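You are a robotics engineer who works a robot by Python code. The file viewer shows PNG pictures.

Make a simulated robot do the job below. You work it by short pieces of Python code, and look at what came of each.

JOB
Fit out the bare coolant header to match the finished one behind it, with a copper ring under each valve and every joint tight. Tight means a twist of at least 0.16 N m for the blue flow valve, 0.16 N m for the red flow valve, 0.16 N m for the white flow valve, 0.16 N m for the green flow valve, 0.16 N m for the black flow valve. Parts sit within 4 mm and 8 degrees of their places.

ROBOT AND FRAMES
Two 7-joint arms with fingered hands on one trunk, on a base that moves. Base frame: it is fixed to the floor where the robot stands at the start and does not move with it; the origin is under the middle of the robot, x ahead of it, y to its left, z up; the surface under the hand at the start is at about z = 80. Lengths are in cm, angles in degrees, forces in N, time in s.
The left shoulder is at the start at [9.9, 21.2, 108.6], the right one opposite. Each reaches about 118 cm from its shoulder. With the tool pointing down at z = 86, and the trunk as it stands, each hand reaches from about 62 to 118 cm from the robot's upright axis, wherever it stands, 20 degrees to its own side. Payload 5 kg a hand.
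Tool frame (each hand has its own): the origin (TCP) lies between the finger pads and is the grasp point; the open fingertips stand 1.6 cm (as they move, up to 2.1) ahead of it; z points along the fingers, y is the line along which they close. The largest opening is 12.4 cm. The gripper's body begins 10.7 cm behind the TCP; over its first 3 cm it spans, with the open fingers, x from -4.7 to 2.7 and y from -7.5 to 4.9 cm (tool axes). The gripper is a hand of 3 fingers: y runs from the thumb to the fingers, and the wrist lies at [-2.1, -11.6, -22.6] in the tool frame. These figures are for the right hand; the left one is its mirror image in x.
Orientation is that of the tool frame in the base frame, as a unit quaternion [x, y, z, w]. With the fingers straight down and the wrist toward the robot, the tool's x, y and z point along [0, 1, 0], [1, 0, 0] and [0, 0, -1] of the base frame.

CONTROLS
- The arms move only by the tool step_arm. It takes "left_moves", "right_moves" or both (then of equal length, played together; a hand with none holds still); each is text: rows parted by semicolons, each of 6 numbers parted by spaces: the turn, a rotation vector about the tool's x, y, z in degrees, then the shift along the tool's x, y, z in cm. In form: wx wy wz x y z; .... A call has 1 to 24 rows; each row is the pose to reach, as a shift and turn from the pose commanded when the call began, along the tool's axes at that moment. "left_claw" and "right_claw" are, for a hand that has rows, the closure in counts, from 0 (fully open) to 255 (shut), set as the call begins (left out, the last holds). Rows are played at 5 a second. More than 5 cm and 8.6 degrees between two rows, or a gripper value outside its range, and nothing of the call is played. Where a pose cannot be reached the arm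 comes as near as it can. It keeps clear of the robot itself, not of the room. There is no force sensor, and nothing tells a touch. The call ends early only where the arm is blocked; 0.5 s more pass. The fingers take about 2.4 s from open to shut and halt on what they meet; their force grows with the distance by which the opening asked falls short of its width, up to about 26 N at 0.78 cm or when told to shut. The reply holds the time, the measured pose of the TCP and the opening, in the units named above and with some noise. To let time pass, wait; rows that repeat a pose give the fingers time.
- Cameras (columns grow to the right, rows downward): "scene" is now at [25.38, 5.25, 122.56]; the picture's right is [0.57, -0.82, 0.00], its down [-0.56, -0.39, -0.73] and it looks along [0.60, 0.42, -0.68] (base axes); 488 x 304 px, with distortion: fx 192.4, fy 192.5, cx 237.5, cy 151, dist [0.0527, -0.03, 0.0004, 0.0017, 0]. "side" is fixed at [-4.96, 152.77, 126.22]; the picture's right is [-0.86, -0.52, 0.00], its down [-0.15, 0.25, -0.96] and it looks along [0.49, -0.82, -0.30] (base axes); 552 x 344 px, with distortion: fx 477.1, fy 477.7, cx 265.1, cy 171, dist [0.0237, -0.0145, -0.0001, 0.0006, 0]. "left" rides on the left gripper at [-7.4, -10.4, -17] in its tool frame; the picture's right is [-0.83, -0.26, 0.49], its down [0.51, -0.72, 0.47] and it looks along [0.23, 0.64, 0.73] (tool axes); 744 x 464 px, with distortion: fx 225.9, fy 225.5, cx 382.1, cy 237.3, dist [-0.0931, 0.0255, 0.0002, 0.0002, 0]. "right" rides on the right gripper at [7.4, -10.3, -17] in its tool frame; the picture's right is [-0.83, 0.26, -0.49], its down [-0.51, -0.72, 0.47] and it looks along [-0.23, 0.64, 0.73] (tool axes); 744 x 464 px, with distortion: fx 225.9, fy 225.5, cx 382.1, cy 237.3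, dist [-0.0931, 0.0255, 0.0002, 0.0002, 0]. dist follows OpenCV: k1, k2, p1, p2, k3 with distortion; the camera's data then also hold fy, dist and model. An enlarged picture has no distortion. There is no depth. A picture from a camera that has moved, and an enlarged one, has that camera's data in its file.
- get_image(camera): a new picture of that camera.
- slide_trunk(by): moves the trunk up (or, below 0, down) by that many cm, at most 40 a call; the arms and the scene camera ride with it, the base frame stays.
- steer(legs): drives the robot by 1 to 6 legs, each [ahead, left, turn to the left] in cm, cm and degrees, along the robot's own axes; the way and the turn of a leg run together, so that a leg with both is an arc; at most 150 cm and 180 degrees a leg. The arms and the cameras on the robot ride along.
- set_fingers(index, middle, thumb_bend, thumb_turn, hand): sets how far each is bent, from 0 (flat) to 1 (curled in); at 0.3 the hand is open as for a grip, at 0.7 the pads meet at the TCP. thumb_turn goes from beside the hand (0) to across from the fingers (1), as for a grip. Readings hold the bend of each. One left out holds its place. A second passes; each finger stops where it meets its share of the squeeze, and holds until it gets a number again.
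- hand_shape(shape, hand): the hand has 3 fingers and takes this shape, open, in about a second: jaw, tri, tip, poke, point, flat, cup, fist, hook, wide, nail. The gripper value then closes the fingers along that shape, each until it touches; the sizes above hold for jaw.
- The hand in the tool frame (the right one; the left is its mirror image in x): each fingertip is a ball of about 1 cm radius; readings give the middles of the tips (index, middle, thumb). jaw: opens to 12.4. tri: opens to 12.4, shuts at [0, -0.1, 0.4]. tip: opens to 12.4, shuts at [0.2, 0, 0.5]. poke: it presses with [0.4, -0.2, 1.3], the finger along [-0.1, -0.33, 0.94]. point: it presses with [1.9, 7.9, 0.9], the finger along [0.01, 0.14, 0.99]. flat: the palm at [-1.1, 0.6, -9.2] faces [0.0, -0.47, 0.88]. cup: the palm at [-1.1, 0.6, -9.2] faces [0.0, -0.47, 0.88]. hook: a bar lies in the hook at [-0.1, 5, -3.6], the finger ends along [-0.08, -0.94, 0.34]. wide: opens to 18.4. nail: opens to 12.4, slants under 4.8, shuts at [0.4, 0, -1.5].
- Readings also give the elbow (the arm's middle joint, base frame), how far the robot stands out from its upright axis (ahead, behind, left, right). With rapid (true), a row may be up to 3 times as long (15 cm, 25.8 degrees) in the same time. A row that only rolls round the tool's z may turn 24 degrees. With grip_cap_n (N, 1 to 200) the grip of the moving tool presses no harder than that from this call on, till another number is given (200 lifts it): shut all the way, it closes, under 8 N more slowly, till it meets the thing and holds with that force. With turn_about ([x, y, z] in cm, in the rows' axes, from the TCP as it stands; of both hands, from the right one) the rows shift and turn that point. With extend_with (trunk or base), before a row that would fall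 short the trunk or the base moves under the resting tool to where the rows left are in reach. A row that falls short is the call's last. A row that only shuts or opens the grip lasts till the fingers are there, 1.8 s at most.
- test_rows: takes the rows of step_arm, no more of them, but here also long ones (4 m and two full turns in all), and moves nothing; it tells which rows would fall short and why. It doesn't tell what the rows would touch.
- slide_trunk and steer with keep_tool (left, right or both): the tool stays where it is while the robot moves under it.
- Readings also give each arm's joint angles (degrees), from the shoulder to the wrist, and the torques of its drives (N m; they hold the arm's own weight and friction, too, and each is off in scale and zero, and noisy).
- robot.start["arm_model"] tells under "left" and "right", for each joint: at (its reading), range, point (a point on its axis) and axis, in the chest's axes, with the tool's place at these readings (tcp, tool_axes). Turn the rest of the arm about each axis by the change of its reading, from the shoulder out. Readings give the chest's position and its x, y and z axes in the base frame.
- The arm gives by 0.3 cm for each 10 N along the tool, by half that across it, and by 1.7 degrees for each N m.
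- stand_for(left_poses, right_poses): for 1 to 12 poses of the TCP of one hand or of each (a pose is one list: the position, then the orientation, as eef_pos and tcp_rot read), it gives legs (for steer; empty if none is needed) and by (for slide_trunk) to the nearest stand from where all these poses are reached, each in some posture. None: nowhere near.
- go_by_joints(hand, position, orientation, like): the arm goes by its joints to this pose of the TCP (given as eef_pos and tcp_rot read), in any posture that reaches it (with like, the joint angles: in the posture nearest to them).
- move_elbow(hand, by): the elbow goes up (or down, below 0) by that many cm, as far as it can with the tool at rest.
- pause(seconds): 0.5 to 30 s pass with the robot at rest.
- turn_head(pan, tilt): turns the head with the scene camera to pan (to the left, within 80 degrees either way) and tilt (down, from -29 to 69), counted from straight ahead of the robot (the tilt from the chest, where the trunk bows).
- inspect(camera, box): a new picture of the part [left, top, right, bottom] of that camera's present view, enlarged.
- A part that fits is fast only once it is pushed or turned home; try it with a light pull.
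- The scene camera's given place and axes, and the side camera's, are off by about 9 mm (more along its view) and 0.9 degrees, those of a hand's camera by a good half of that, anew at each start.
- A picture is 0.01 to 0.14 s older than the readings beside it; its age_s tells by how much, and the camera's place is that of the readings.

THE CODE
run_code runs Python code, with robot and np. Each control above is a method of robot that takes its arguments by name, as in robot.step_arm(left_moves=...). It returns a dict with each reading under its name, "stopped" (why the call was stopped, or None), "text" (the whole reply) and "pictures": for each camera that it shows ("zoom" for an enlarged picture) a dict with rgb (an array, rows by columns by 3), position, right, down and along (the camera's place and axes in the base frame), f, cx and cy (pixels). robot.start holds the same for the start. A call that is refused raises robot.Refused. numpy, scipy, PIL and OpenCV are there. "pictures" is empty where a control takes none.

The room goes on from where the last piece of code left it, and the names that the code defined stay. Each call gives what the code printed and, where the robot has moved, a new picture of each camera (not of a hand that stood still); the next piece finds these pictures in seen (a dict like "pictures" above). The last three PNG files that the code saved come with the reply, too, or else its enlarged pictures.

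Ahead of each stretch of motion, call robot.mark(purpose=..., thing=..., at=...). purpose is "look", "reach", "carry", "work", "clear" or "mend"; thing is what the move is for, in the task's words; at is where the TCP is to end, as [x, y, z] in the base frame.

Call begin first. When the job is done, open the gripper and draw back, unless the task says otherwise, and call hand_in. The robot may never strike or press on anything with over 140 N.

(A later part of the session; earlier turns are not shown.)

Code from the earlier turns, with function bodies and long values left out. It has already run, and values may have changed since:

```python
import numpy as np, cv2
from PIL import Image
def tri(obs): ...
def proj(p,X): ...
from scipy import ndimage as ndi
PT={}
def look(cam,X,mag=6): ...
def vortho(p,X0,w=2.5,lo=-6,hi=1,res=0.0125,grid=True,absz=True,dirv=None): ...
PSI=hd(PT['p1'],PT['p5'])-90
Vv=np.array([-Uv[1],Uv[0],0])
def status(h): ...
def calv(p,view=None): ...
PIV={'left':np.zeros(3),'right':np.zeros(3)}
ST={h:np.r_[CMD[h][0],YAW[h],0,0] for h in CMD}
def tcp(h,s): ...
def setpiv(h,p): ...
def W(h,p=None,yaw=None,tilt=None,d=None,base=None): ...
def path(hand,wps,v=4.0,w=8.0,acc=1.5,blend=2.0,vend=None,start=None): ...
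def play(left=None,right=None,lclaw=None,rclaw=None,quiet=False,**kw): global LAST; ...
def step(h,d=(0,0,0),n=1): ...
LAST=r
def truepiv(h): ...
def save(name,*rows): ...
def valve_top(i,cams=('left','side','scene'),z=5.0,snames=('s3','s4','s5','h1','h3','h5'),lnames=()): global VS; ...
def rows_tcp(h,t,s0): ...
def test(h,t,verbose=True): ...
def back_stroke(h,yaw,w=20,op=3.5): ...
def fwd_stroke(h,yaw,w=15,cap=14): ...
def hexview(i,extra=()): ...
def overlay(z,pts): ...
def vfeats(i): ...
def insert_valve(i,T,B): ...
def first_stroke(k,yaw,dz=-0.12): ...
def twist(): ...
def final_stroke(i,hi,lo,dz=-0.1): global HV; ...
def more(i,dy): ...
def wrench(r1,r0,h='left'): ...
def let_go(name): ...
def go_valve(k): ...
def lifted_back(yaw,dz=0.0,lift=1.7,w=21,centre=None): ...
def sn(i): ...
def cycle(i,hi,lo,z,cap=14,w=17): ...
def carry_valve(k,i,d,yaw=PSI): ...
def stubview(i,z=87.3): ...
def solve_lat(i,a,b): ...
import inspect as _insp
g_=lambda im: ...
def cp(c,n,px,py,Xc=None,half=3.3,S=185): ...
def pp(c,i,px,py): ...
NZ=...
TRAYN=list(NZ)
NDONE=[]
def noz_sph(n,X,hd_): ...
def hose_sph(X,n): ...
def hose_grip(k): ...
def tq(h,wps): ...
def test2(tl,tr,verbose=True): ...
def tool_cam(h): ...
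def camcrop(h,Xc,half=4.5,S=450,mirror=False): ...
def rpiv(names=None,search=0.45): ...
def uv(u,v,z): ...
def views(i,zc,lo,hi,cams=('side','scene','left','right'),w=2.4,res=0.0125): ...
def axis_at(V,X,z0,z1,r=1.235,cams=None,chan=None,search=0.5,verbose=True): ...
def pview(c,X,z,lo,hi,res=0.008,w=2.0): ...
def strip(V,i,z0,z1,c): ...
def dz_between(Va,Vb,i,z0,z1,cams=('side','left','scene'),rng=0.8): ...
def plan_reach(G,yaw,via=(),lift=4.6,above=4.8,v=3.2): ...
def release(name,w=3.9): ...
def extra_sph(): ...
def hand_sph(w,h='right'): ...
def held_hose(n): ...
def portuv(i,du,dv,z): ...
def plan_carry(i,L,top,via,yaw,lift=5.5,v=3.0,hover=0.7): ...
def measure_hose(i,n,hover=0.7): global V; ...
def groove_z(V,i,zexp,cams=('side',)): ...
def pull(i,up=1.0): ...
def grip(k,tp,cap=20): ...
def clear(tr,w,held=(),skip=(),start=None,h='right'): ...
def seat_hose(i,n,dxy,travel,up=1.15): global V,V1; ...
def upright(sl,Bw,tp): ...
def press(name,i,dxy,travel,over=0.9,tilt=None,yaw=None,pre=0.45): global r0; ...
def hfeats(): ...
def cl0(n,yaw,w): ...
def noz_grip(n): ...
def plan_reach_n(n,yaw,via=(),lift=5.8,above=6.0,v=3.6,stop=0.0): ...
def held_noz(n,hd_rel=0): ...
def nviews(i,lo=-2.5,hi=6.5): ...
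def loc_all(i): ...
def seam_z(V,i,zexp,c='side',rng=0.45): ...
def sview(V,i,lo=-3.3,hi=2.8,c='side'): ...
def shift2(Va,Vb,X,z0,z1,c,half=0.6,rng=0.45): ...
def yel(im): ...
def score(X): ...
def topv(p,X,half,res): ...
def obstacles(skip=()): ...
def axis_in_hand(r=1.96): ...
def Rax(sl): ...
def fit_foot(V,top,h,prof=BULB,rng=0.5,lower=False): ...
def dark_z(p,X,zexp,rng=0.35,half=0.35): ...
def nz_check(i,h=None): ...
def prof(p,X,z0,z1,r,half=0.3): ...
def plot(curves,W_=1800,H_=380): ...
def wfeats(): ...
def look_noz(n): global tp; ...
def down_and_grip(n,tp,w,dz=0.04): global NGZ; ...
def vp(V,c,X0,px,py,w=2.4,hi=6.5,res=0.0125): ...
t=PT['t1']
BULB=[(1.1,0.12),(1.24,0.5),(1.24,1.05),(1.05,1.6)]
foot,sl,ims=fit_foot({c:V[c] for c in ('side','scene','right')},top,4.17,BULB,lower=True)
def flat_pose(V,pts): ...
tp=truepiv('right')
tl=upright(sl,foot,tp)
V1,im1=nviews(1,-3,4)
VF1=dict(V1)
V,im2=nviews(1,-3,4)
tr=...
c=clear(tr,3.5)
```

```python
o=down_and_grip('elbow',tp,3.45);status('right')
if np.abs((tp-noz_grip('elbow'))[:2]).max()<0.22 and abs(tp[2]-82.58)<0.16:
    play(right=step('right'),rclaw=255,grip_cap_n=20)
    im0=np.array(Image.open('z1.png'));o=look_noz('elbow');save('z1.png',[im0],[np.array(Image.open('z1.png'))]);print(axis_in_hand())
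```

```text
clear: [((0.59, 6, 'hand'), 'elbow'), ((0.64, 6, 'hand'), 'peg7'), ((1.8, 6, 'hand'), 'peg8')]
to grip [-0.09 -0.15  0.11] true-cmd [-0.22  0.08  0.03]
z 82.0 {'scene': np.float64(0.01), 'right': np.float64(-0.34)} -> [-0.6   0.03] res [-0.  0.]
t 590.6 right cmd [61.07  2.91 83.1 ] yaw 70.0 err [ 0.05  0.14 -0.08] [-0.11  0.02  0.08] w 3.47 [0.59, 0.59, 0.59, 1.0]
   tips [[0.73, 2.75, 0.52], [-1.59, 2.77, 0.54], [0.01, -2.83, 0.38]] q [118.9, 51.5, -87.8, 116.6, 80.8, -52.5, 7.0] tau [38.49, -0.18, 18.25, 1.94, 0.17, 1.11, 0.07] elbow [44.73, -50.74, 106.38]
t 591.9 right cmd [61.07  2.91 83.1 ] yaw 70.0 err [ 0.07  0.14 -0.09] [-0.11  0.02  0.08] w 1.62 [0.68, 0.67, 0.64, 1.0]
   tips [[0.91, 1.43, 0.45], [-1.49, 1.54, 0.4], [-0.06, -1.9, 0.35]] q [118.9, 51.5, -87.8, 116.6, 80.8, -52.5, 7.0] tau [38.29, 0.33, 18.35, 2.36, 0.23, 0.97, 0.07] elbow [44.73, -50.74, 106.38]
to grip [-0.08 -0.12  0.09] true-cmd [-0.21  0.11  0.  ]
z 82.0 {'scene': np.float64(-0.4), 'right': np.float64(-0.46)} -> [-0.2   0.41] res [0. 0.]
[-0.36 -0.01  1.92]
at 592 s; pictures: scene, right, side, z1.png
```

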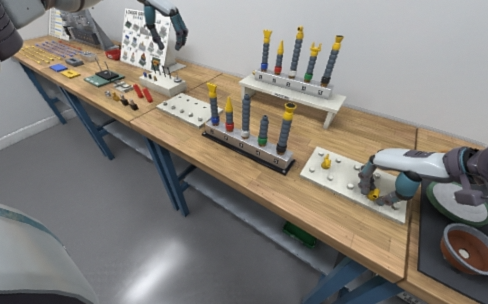

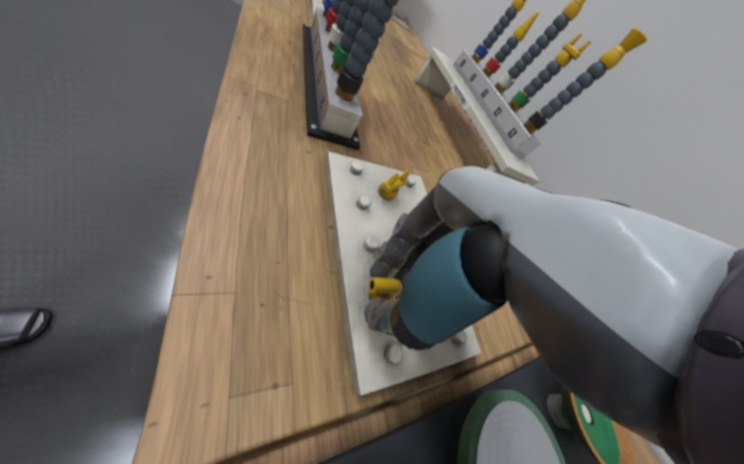

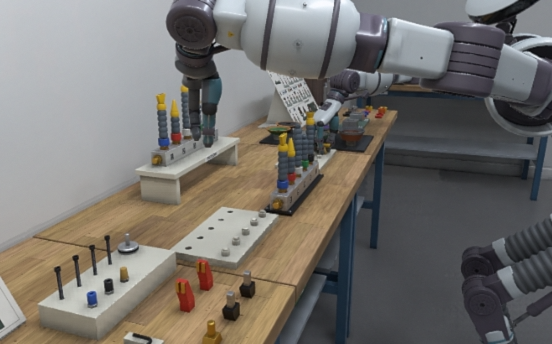

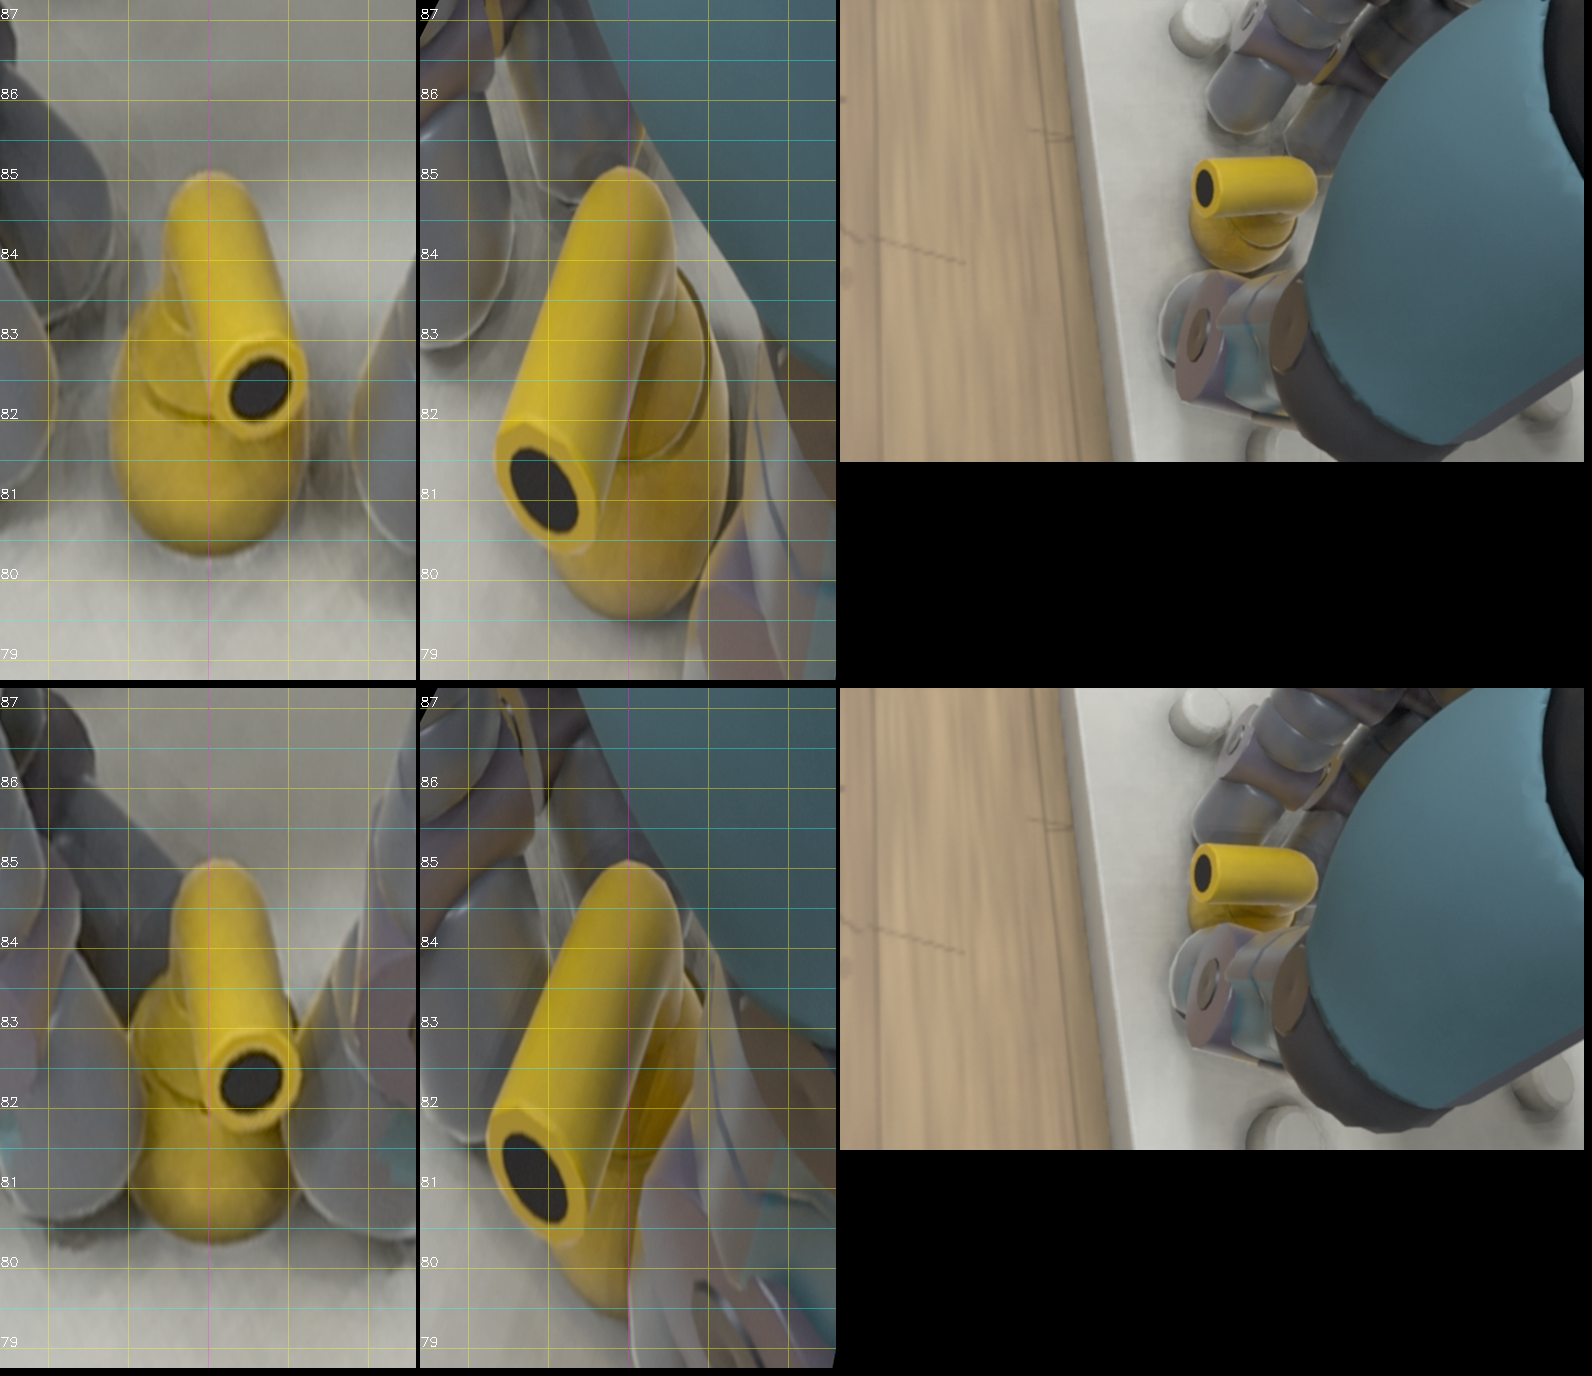

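```python
ax=axis_in_hand();NGZ=tp[2]-81.25;setpiv('right',[ax[0],ax[1]-0.08,0.45])
TRAYN.remove('elbow')
tr=plan_carry(3,NGZ,PT['t3'][2],[(portuv(5,0.8,-7.5,1.4),73)],74.5,lift=7.0,v=3.8);print(len(tr),test('right',tr+[W('right',d=[0,0,-3.4],base=tr[-1])]));c=clear(tr[2:],2.0,held_noz('elbow',116),skip=('elbow',),start=tr[1])
clear([W('right',d=[0,0,-2.4],base=tr[-1])],3.5,start=tr[-1],skip=('H3',))
if c>0.55:
    robot.mark(purpose='carry',thing='elbow nozzle',at=list(tcp('right',tr[-1])[0]-[0,0,2.1]))
    play(right=tr)
    loc_all(3);V,ims=nviews(3);t=PT['t3'];ims=[g_(vortho(V[c],t,2.9,-2.5,6.5,0.0125,absz=False)) for c in V];save('z1.png',ims)
    tp=truepiv('right');print('pivot',tp-PT['t3'],'true-cmd',tp-ST['right'][:3],axis_in_hand())
```

```text
21 True
clear: [((0.75, 18, 'held'), 'H3'), ((0.92, 11, 'held'), 'N5')]
clear: []
t 596.6 right cmd [ 52.29  40.29 102.62] yaw 74.5 err [ 0.16  0.18 -0.23] [-0.13 -0.1  -0.37] w 1.34 [0.69, 0.67, 0.65, 1.0]
   tips [[0.94, 1.25, 0.36], [-1.61, 1.51, 0.37], [-0.01, -1.86, 0.32]] q [135.2, 6.6, -83.4, 91.9, 84.8, -63.5, 25.5] tau [44.98, 1.41, 19.07, -1.78, -0.21, 1.04, 0.06] elbow [53.06, -15.19, 118.59]
scene ['t4', 'c4', 'c2', 'c3'] pnp scene [-0.01 -0.02  0.04 -0.   -0.02 -0.04] res mm [ 0.04 -0.07 -0.01  0.02 -0.1   0.17  0.06 -0.07]
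left ['c4'] pnp left [ 0.01  0.   -0.    0.08 -0.12 -0.11] res mm [ 0. -0.]
right ['t4', 'c4'] pnp right [ 0.01 -0.01 -0.02 -0.03 -0.38  0.11] res mm [ 0.04 -0.01 -0.04 -0.  ]
pivot [0.06 0.07 2.21] true-cmd [-0.2   0.14  0.06] [-0.48 -0.02  1.9 ]
at 597 s; pictures: scene, right, side, z1.png
```

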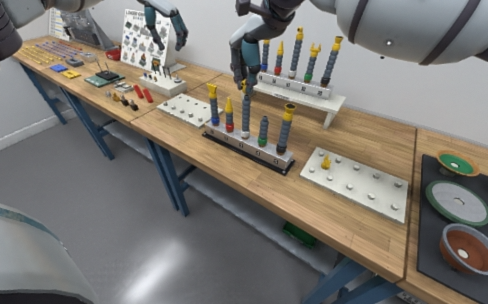

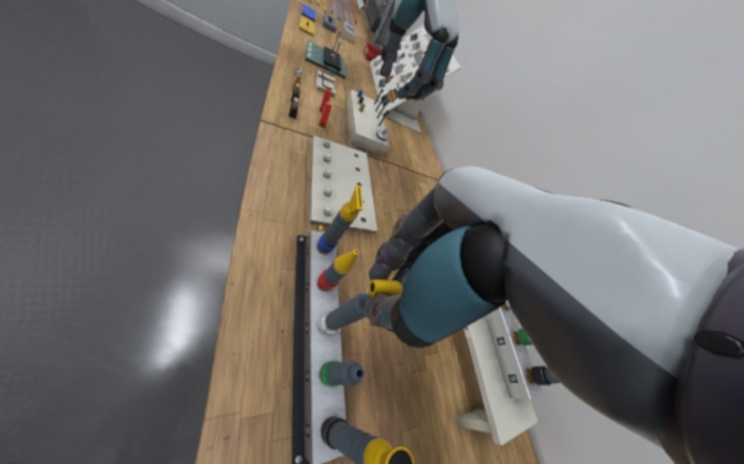

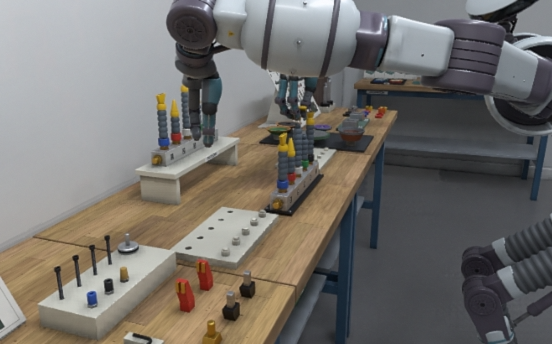

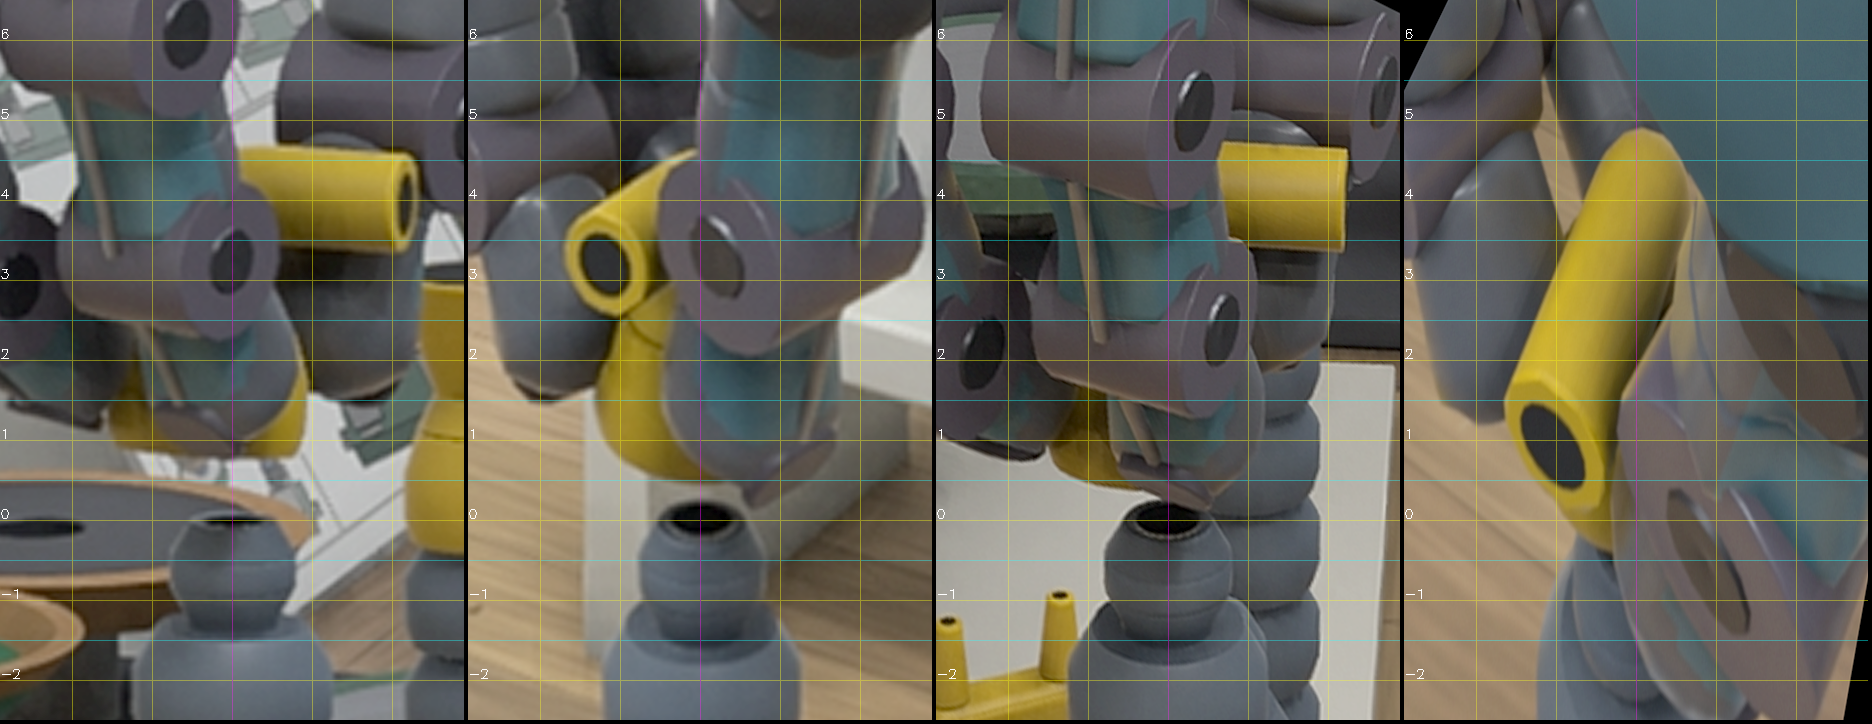

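```python
t=PT['t3'];X=t+[0,0,2]
V={c:calv(look(c,X)) for c in ('side','scene','left','right')}
ims=[g_(vortho(V[c],t,2.9,-1.5,6.5,0.0125,absz=False)) for c in V]
print([i.shape for i in ims])
save(np.vstack([np.hstack(ims[:2]),np.hstack(ims[2:])]))
print(truepiv('right')-t)
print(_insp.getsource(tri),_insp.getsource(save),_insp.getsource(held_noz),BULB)
```

```text
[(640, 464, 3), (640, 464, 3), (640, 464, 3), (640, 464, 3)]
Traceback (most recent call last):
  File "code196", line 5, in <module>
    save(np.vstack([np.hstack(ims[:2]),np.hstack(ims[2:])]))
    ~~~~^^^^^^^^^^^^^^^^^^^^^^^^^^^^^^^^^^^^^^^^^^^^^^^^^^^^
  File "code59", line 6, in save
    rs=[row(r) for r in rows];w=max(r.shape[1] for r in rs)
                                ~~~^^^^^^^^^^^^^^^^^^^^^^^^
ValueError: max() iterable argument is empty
at 597 s; pictures: 3877_zoom.png, 3878_zoom.png, 3879_zoom.png
```

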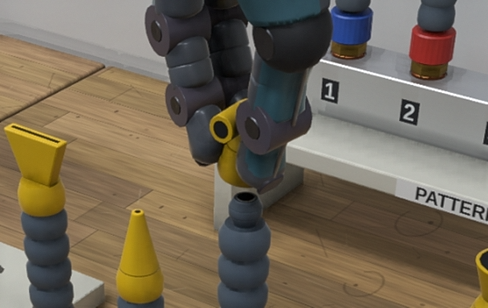

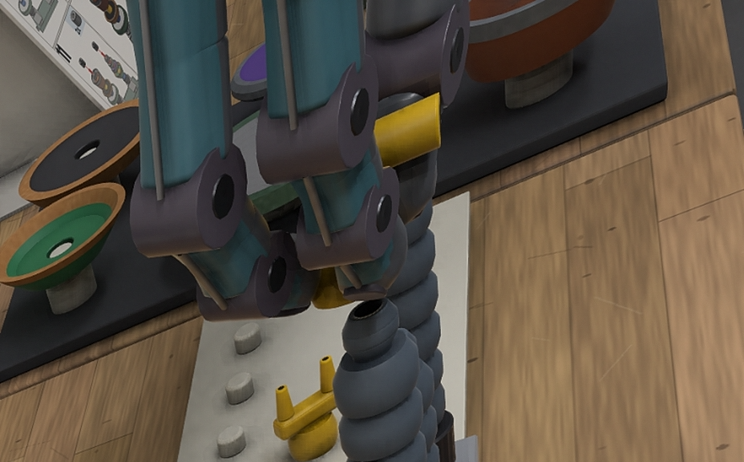

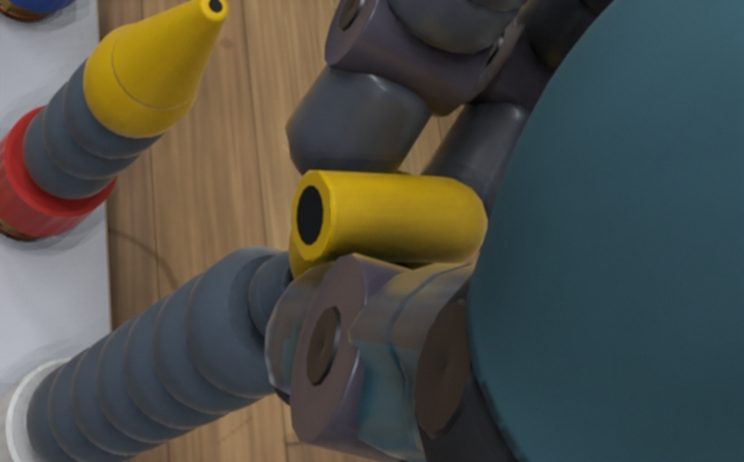

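```python
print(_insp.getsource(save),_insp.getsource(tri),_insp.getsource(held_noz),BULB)
print(truepiv('right')-t)
save('a.png',ims[:2],ims[2:])
```

```text
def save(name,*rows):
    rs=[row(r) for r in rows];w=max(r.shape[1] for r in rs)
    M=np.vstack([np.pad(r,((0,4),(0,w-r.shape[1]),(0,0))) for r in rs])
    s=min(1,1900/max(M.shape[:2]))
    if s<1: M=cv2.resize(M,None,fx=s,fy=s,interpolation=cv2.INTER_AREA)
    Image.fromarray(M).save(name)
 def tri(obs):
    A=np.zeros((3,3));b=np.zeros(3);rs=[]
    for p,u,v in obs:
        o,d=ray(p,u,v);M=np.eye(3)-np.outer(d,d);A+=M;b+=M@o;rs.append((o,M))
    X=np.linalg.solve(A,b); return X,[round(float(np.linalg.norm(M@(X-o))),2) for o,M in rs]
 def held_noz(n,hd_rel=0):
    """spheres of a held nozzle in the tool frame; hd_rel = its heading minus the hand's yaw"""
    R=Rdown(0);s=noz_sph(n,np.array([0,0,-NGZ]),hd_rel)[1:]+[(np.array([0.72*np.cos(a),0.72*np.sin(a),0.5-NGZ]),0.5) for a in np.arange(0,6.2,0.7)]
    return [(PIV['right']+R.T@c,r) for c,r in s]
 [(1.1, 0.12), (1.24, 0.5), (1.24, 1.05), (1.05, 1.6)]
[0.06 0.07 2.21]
at 597 s; pictures: a.png
```

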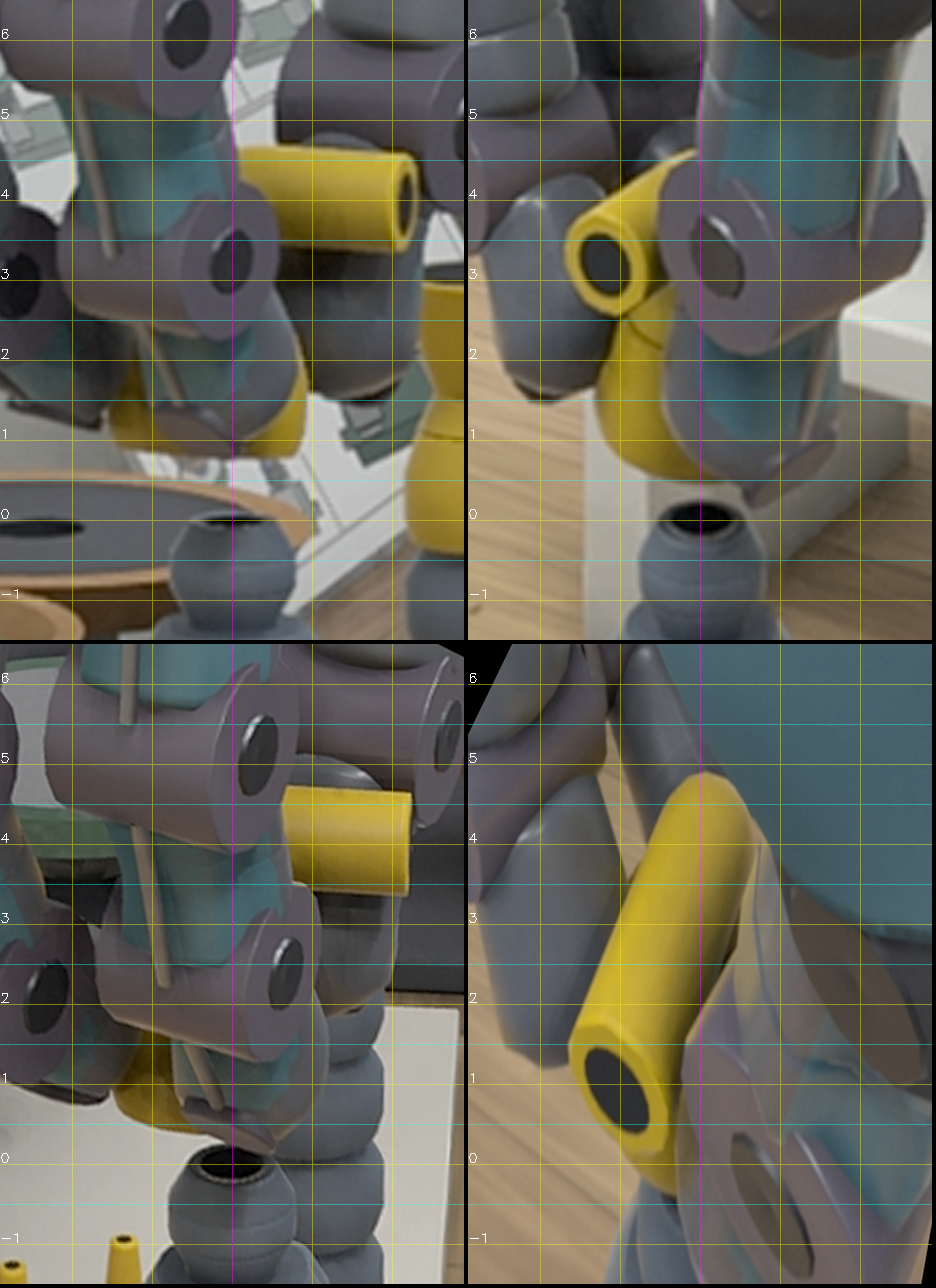

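```python
def vq(c,px,py,w=2.9,hi=6.5,res=0.0125,X0=None):
    X0=t if X0 is None else X0
    p=V[c];d=np.array(X0[:2])-p['position'][:2];d/=np.linalg.norm(d);s=np.array([d[1],-d[0],0])
    P=X0+(-w+px*res)*s+[0,0,hi-py*res];return (p,*proj(p,P)[0])
M,rs=tri([vq('side',405,201),vq('scene',606-468,263),vq('left',409,843-644),vq('right',617-468,1089-644)]);print(M-t,rs)
H,rs=tri([vq('side',232,521),vq('scene',700-468,518),vq('left',232,1162-644)]);print('hole',H-t,rs)
for c in V:
    d=t[:2]-V[c]['position'][:2];d/=np.linalg.norm(d);print(c,np.array([d[1],-d[0]]))
# bulb: side left 108,right 306 ; scene left 596-468 ; left cam left 113
for c,l,r in (('side',108,306),('scene',596-468,None),('left',113,None)):
    a=-2.9+l*0.0125
    print(c,a+1.24,(-2.9+r*0.0125-1.24) if r else None)
```

```text
[-2.17 -0.48  4.07] [0.01, 0.01, 0.01, 0.01]
hole [0.   0.   0.01] [0.02, 0.01, 0.01]
side [-0.89 -0.45]
scene [ 0.68 -0.73]
left [-0.96 -0.28]
right [ 0.57 -0.82]
side -0.30999999999999983 -0.3149999999999997
scene -0.05999999999999983 None
left -0.24749999999999983 None
at 597 s; pictures: none, as the robot has not moved
```

```python
def fit_tube(V,M,r=0.62,L=2.4,cams=None,init=(-165,0)):
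    YM={c:ndi.gaussian_filter(yel(z['rgb']),0.7) for c,z in V.items()}
    def pts(z,hd,el,r):
        a=np.array([np.cos(np.radians(hd))*np.cos(np.radians(el)),np.sin(np.radians(hd))*np.cos(np.radians(el)),np.sin(np.radians(el))])
        out=[]
        for s in np.linspace(0.15,L,24):
            C=M-a*s;vv=C-z['position'];n=np.cross(a,vv);n/=np.linalg.norm(n)
            for sg in (1,-1): out.append((C+sg*n*(r-0.05),C+sg*n*(r+0.05)))
        return np.array(out)
    def sc(hd,el,r):
        s=0
        for c in cams or V:
            z=V[c];P=pts(z,hd,el,r);A=proj(z,P[:,0]);B=proj(z,P[:,1]);y=YM[c];f=lambda Q:ndi.map_coordinates(y,[Q[:,1],Q[:,0]],order=1)
            s+=(np.clip(f(A),0,0.55)-1.5*np.clip(f(B),0,0.55)).sum()
        return s
    res=sorted(((sc(h,e,rr),h,e,rr) for h in np.arange(init[0]-10,init[0]+10,0.5) for e in np.arange(-6,4,1.0) for rr in (0.58,0.62,0.66)),reverse=True)
    return res[:6]
for x in fit_tube(V,M): print(np.round(x,2))
def hortho(p,X0,w=3.2,res=0.0125):
    a=np.arange(-w,w,res);B,A=np.meshgrid(a,a,indexing='ij')
    P=np.array(X0)-B[...,None]*np.array([*Vv[:2],0]) if False else np.array(X0)+A[...,None]*np.array([np.sin(np.radians(PSI)),-np.cos(np.radians(PSI)),0])-B[...,None]*np.array([np.cos(np.radians(PSI)),np.sin(np.radians(PSI)),0])
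    q=proj(p,P.reshape(-1,3)).reshape(len(a),len(a),2).astype(np.float32);im=g_(cv2.remap(p['rgb'],q[...,0],q[...,1],cv2.INTER_CUBIC));ov=im.copy()
    for x in np.arange(-3,3.1,0.5):
        k=int(round((x+w)/res));col=(255,0,255) if x==0 else (0,255,255);cv2.line(ov,(k,0),(k,len(a)),col,1);cv2.line(ov,(0,k),(len(a),k),col,1)
    return cv2.addWeighted(ov,0.35,im,0.65,0)
print(PSI)
save('a.png',[hortho(V[c],t+[0,0,4.1]) for c in ('right','scene')])
```

```text
[  32.83 -170.     -1.      0.62]
[  32.75 -170.5    -1.      0.62]
[  32.51 -169.5    -1.      0.62]
[  31.89 -170.      0.      0.62]
[  31.85 -169.     -1.      0.62]
[  31.76 -169.5     0.      0.62]
10.667112394134662
at 597 s; pictures: a.png
```

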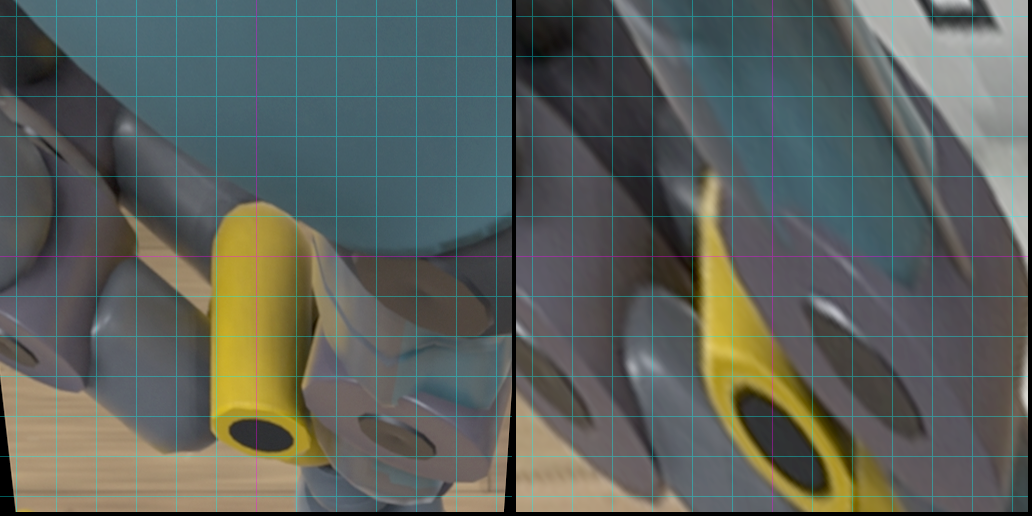

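```python
a=np.array([np.cos(np.radians(-170)),np.sin(np.radians(-170)),np.sin(np.radians(-1))]);K=M-2.4*a
Bw,sl,ims=fit_foot(V,K,3.35,rng=0.7,lower=True);print('knee',K-t,'foot',Bw-t,'sl',sl,np.degrees(np.linalg.norm(sl)))
save('a.png',ims[:2],ims[2:])
print(ST['right'],PIV['right'],LAST.keys())
```

```text
knee [ 0.2  -0.06  4.12] foot [0.22 0.38 0.8 ] sl [-0.01 -0.13] 7.708316078436474
[ 52.61  40.11 102.17  74.5    0.     0.  ] [-0.36 -0.09  0.45] dict_keys(['stopped', 'text', 't', 'left_eef_pos', 'left_tcp_rot', 'left_grip_width', 'left_shape', 'left_bend', 'left_fingertips', 'left_joint angles', 'left_joint torques', 'left_elbow', 'right_eef_pos', 'right_tcp_rot', 'right_grip_width', 'right_shape', 'right_bend', 'right_fingertips', 'right_joint angles', 'right_joint torques', 'right_elbow', "right joints allow a turn about the tool's z of", 'trunk travel left (down, up)', 'robot x, y, heading', 'stands out', 'chest position', 'chest axes', 'head pan, tilt', 'pictures'])
at 597 s; pictures: a.png
```

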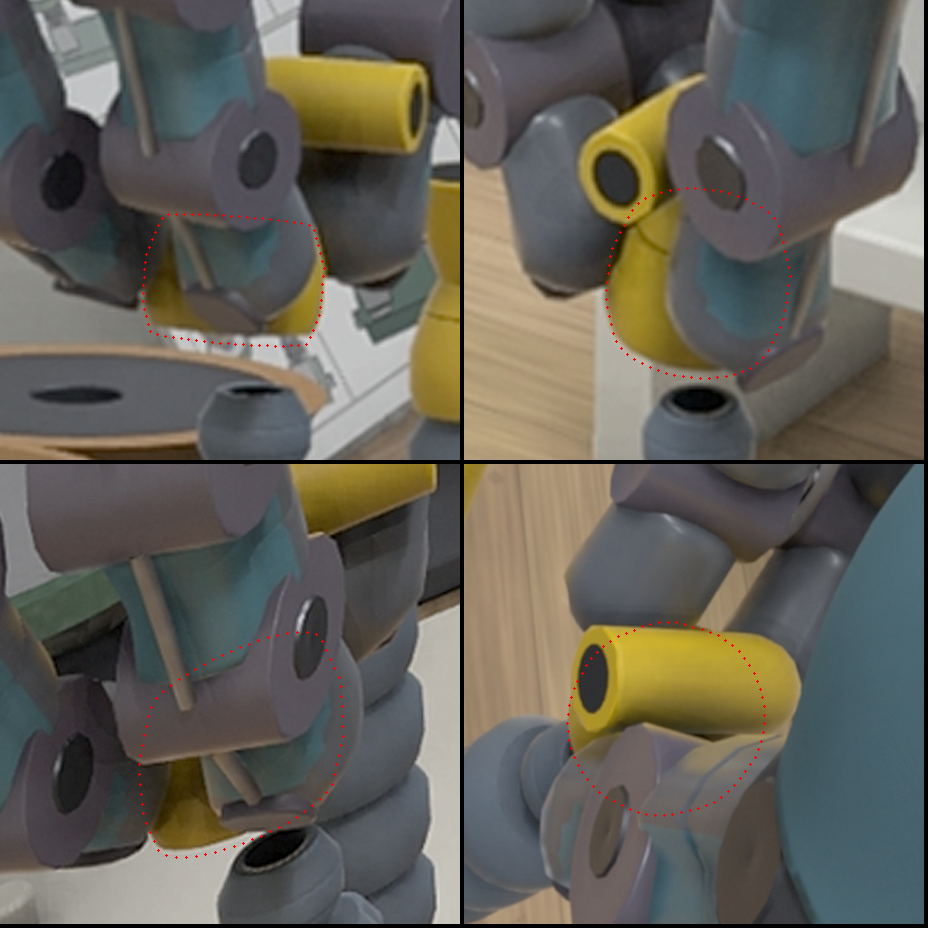

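```python
for h in (3.2,3.26):
    Bw,sl,ims=fit_foot(V,K,h,rng=0.7,lower=True);print('foot',Bw-t,'sl',sl,np.degrees(np.linalg.norm(sl)))
save('a.png',ims[:2],ims[2:])
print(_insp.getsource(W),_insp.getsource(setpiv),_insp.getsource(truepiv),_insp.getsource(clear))
```

```text
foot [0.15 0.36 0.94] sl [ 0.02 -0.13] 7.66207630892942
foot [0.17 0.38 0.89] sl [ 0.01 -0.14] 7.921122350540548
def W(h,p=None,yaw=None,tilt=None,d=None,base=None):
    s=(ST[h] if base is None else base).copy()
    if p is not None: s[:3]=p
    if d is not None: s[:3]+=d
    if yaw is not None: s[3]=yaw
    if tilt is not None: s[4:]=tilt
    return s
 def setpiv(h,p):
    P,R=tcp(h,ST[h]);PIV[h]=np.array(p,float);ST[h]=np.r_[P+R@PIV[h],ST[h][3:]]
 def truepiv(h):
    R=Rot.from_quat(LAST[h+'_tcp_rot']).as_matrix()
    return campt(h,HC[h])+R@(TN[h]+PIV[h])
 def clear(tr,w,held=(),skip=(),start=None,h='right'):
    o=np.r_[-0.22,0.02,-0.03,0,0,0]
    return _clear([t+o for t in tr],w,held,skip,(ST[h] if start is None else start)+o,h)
at 597 s; pictures: a.png
```

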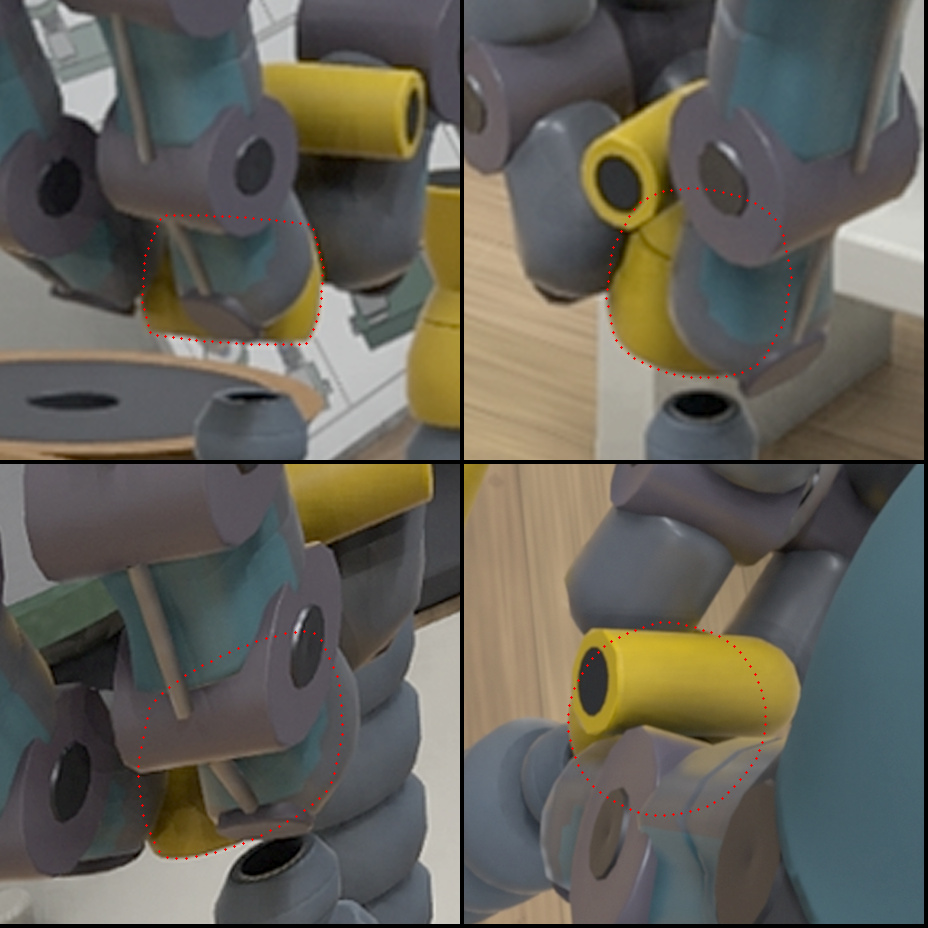

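```python
Bw=t+[0.17,0.37,0.91];tp=truepiv('right')
tl=upright(np.array([0.01,-0.125]),Bw,tp);print(tl,PIV['right'],ST['right'])
dxy=np.array([-0.17,-0.37])
tr=path('right',[W('right',d=np.r_[dxy,-0.45],tilt=tl,yaw=75.2),W('right',d=np.r_[dxy,-2.29],tilt=tl,yaw=75.2)],v=0.5,w=1.8,acc=0.35,vend=0.15,blend=0.2)
print(len(tr));print(clear(tr,LAST['right_grip_width'],skip=('elbow',)));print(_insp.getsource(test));print(test(right=tr))
```

```text
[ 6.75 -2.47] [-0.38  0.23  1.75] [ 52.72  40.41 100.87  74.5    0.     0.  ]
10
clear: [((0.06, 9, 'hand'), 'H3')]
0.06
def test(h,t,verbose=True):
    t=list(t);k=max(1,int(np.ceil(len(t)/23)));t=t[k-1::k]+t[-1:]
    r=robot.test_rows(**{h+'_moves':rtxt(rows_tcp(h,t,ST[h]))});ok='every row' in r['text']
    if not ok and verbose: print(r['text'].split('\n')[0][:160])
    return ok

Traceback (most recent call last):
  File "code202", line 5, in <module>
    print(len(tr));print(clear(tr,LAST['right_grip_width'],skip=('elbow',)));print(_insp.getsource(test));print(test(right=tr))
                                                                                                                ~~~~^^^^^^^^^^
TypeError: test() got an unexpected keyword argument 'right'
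at 597 s; pictures: none, as the robot has not moved
```

```python
print(test('right',tr))
press('elbow nozzle',3,dxy,2.29,over=1.15,tilt=tl,yaw=75.2)
V={c:calv(look(c,t+[0,0,1])) for c in ('side','scene','left','right')}
ims=[g_(vortho(V[c],t,2.9,-3.5,4.5,0.0125,absz=False)) for c in V]
save('a.png',ims[:2],ims[2:]);print(truepiv('right')-t,LAST['right_grip_width'])
```

```text
True
t 599.2 right cmd [52.1  40.13 99.18] yaw 75.2 err [0.06 0.19 0.97] [ 0.45 -0.21 -0.03] w 1.3 [0.69, 0.67, 0.64, 1.0]
   tips [[0.85, 1.16, 0.51], [-1.61, 1.51, 0.37], [-0.03, -1.76, 0.27]] q [136.8, 3.7, -85.8, 89.0, 87.2, -67.5, 22.9] tau [34.0, -2.0, 7.96, 0.99, 0.92, -1.14, 0.03] elbow [52.65, -12.8, 119.48]
by torques: F [ -1.9    0.7  -18.98] M [-0.85  0.04 -0.13] | spring-back [-0.29 -0.15 -2.24] [-6.58 -0.7   1.02]
[-0.07 -0.   -1.48] 1.3
at 599 s; pictures: scene, right, side, a.png
```

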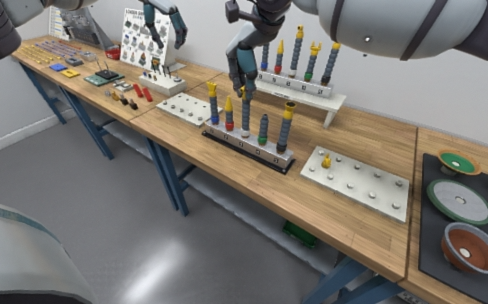

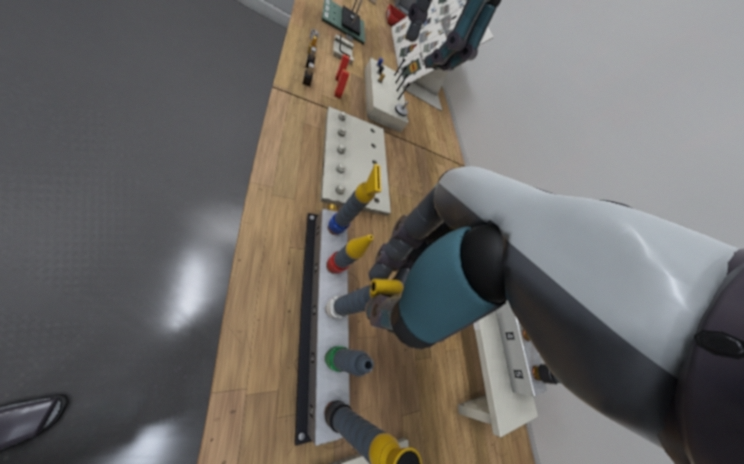

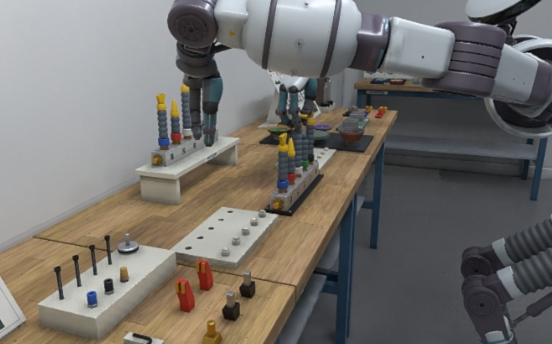

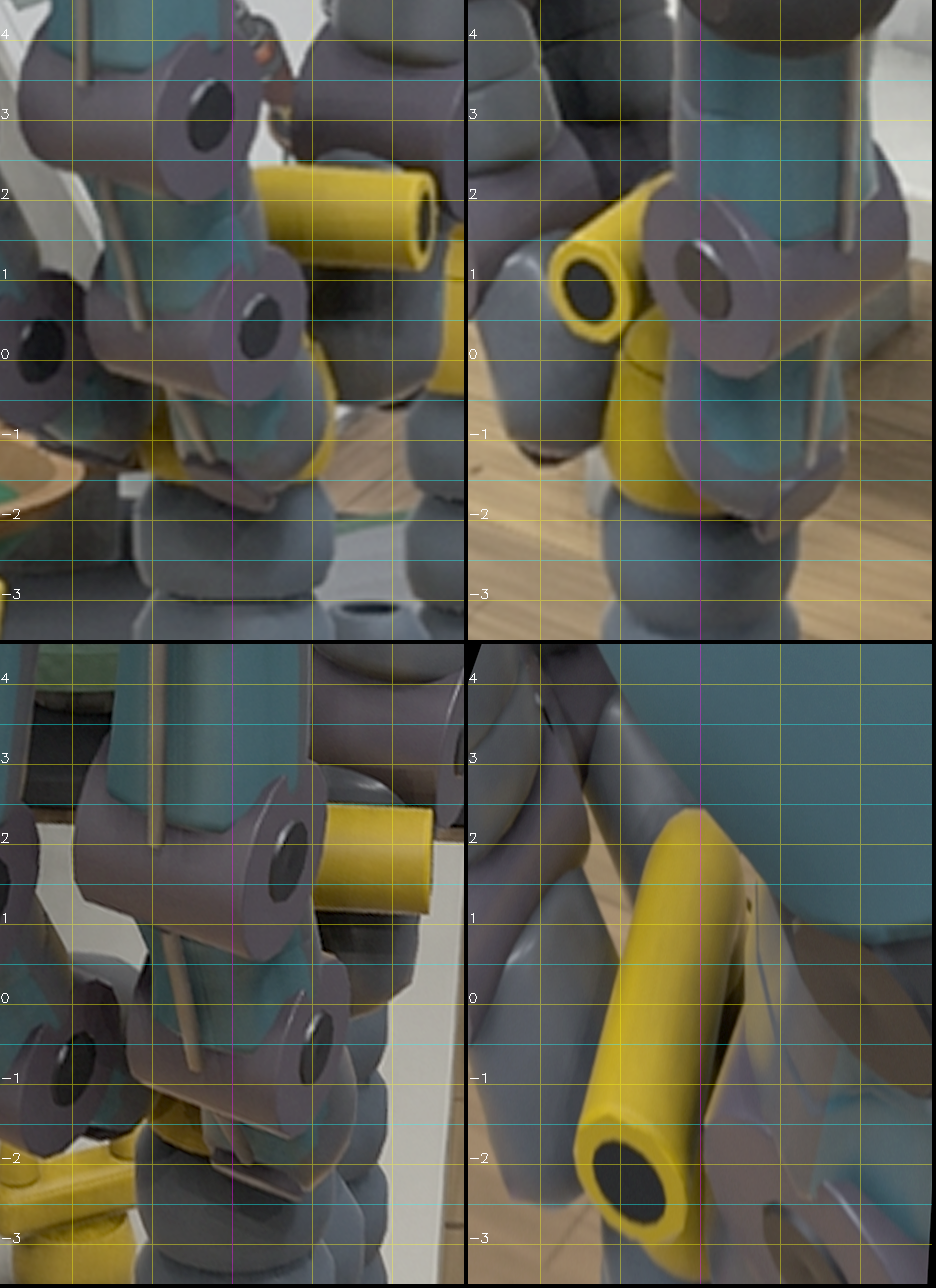

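```python
M0,rs=tri([vq('side',424,221,hi=4.5),vq('scene',590-468,289,hi=4.5),vq('left',431,859-644,hi=4.5),vq('right',630-468,1182-644,hi=4.5)]);print(M0-t,rs,np.degrees(np.arctan2(*(M0-t)[1::-1])))
V0=V
pull(3,1.35)
V={c:calv(look(c,t+[0,0,1])) for c in ('side','scene','left','right')}
ims=[g_(vortho(V[c],t,2.9,-3.5,4.5,0.0125,absz=False)) for c in V]
save('a.png',ims[:2],ims[2:]);print(truepiv('right')-t,LAST['right_grip_width'])
```

```text
[-2.43 -0.49  1.89] [0.02, 0.01, 0.02, 0.0] -168.69616162620358
t 600.7 right cmd [ 52.1   40.13 100.53] yaw 75.2 err [-0.    0.17 -0.22] [-0.18  0.22 -0.06] w 1.2 [0.68, 0.66, 0.65, 1.0]
   tips [[0.85, 1.16, 0.51], [-1.6, 1.6, 0.5], [0.01, -1.75, 0.31]] q [137.0, 3.5, -85.4, 88.7, 87.7, -68.3, 22.7] tau [45.73, 1.14, 18.95, -2.22, -0.2, 0.82, 0.13] elbow [52.69, -12.69, 119.27]
by torques: F [0.56 1.67 1.19] M [-0.74  0.15 -0.1 ] | spring-back [-0.35 -0.17 -2.08] [-7.21 -0.27  1.02]
[-0.11 -0.02 -1.23] 1.2
at 601 s; pictures: scene, side, a.png
```

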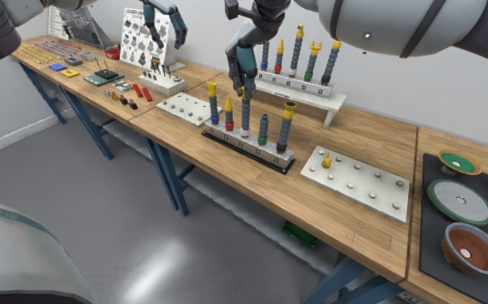

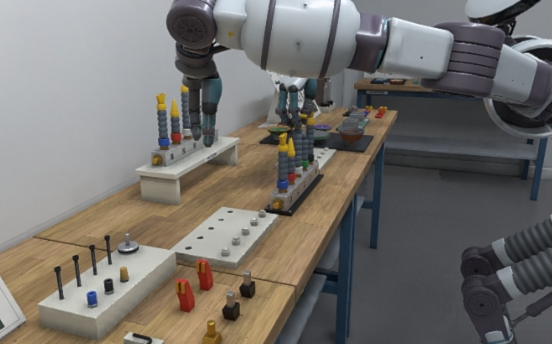

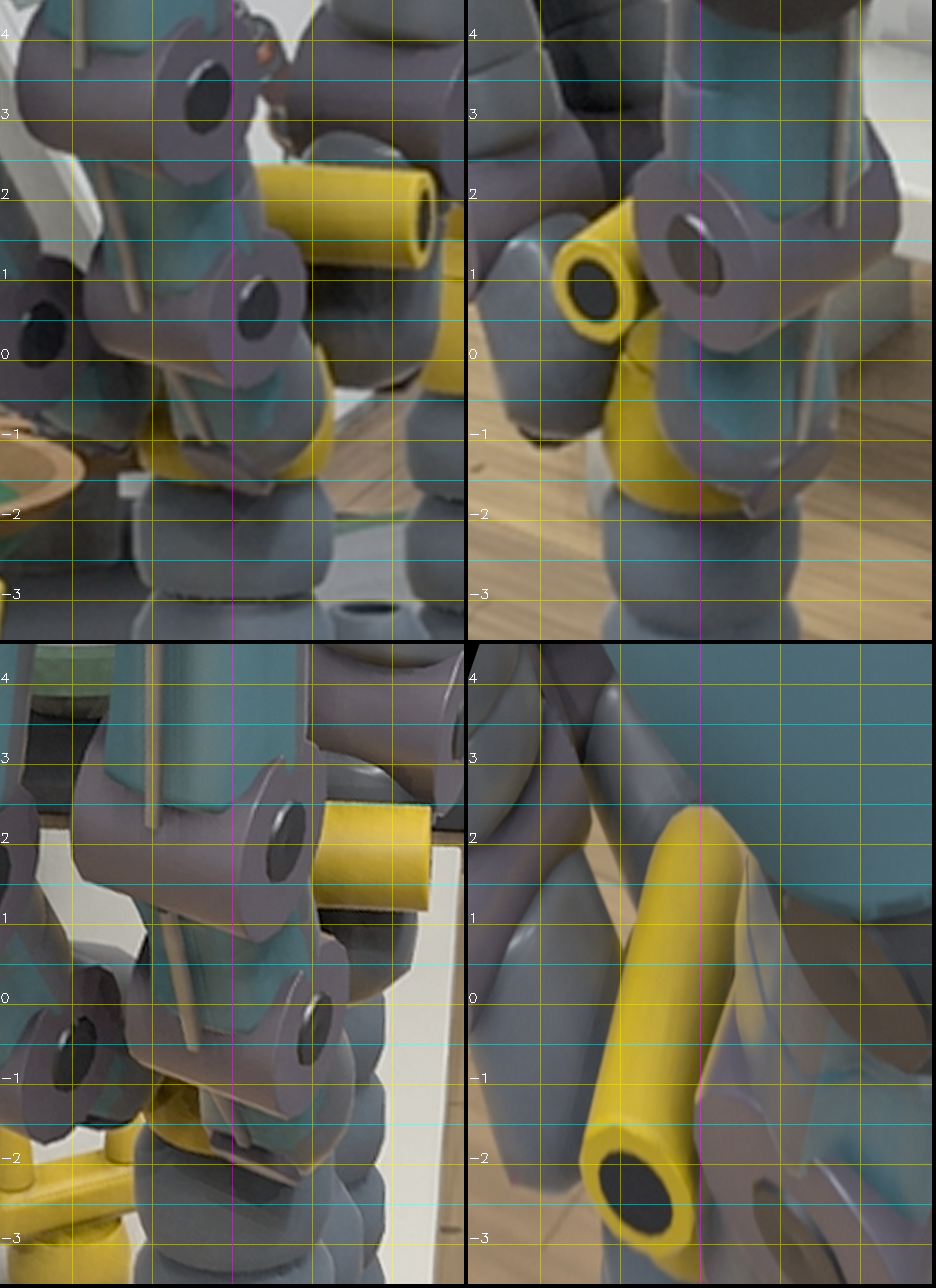

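```python
M1,rs=tri([vq('side',424,218,hi=4.5),vq('scene',593-468,289,hi=4.5),vq('left',430,856-644,hi=4.5),vq('right',636-468,1192-644,hi=4.5)]);print(M1-t,rs,np.degrees(np.arctan2(*(M1-t)[1::-1])))
print(NZ,NDONE,TRAYN)
```

```text
[-2.41 -0.52  1.91] [0.01, 0.01, 0.02, 0.01] -167.83104602664827
{'twin': array([62.67, 16.35, 81.25]), 'flat': array([62.89,  8.46, 81.25]), 'cone': array([67.99, -0.88, 81.25]), 'flare': array([62.24, -2.16, 81.25]), 'elbow': array([61.26,  2.97, 81.25])} [5, 2, 1] ['twin']
at 601 s; pictures: none, as the robot has not moved
```

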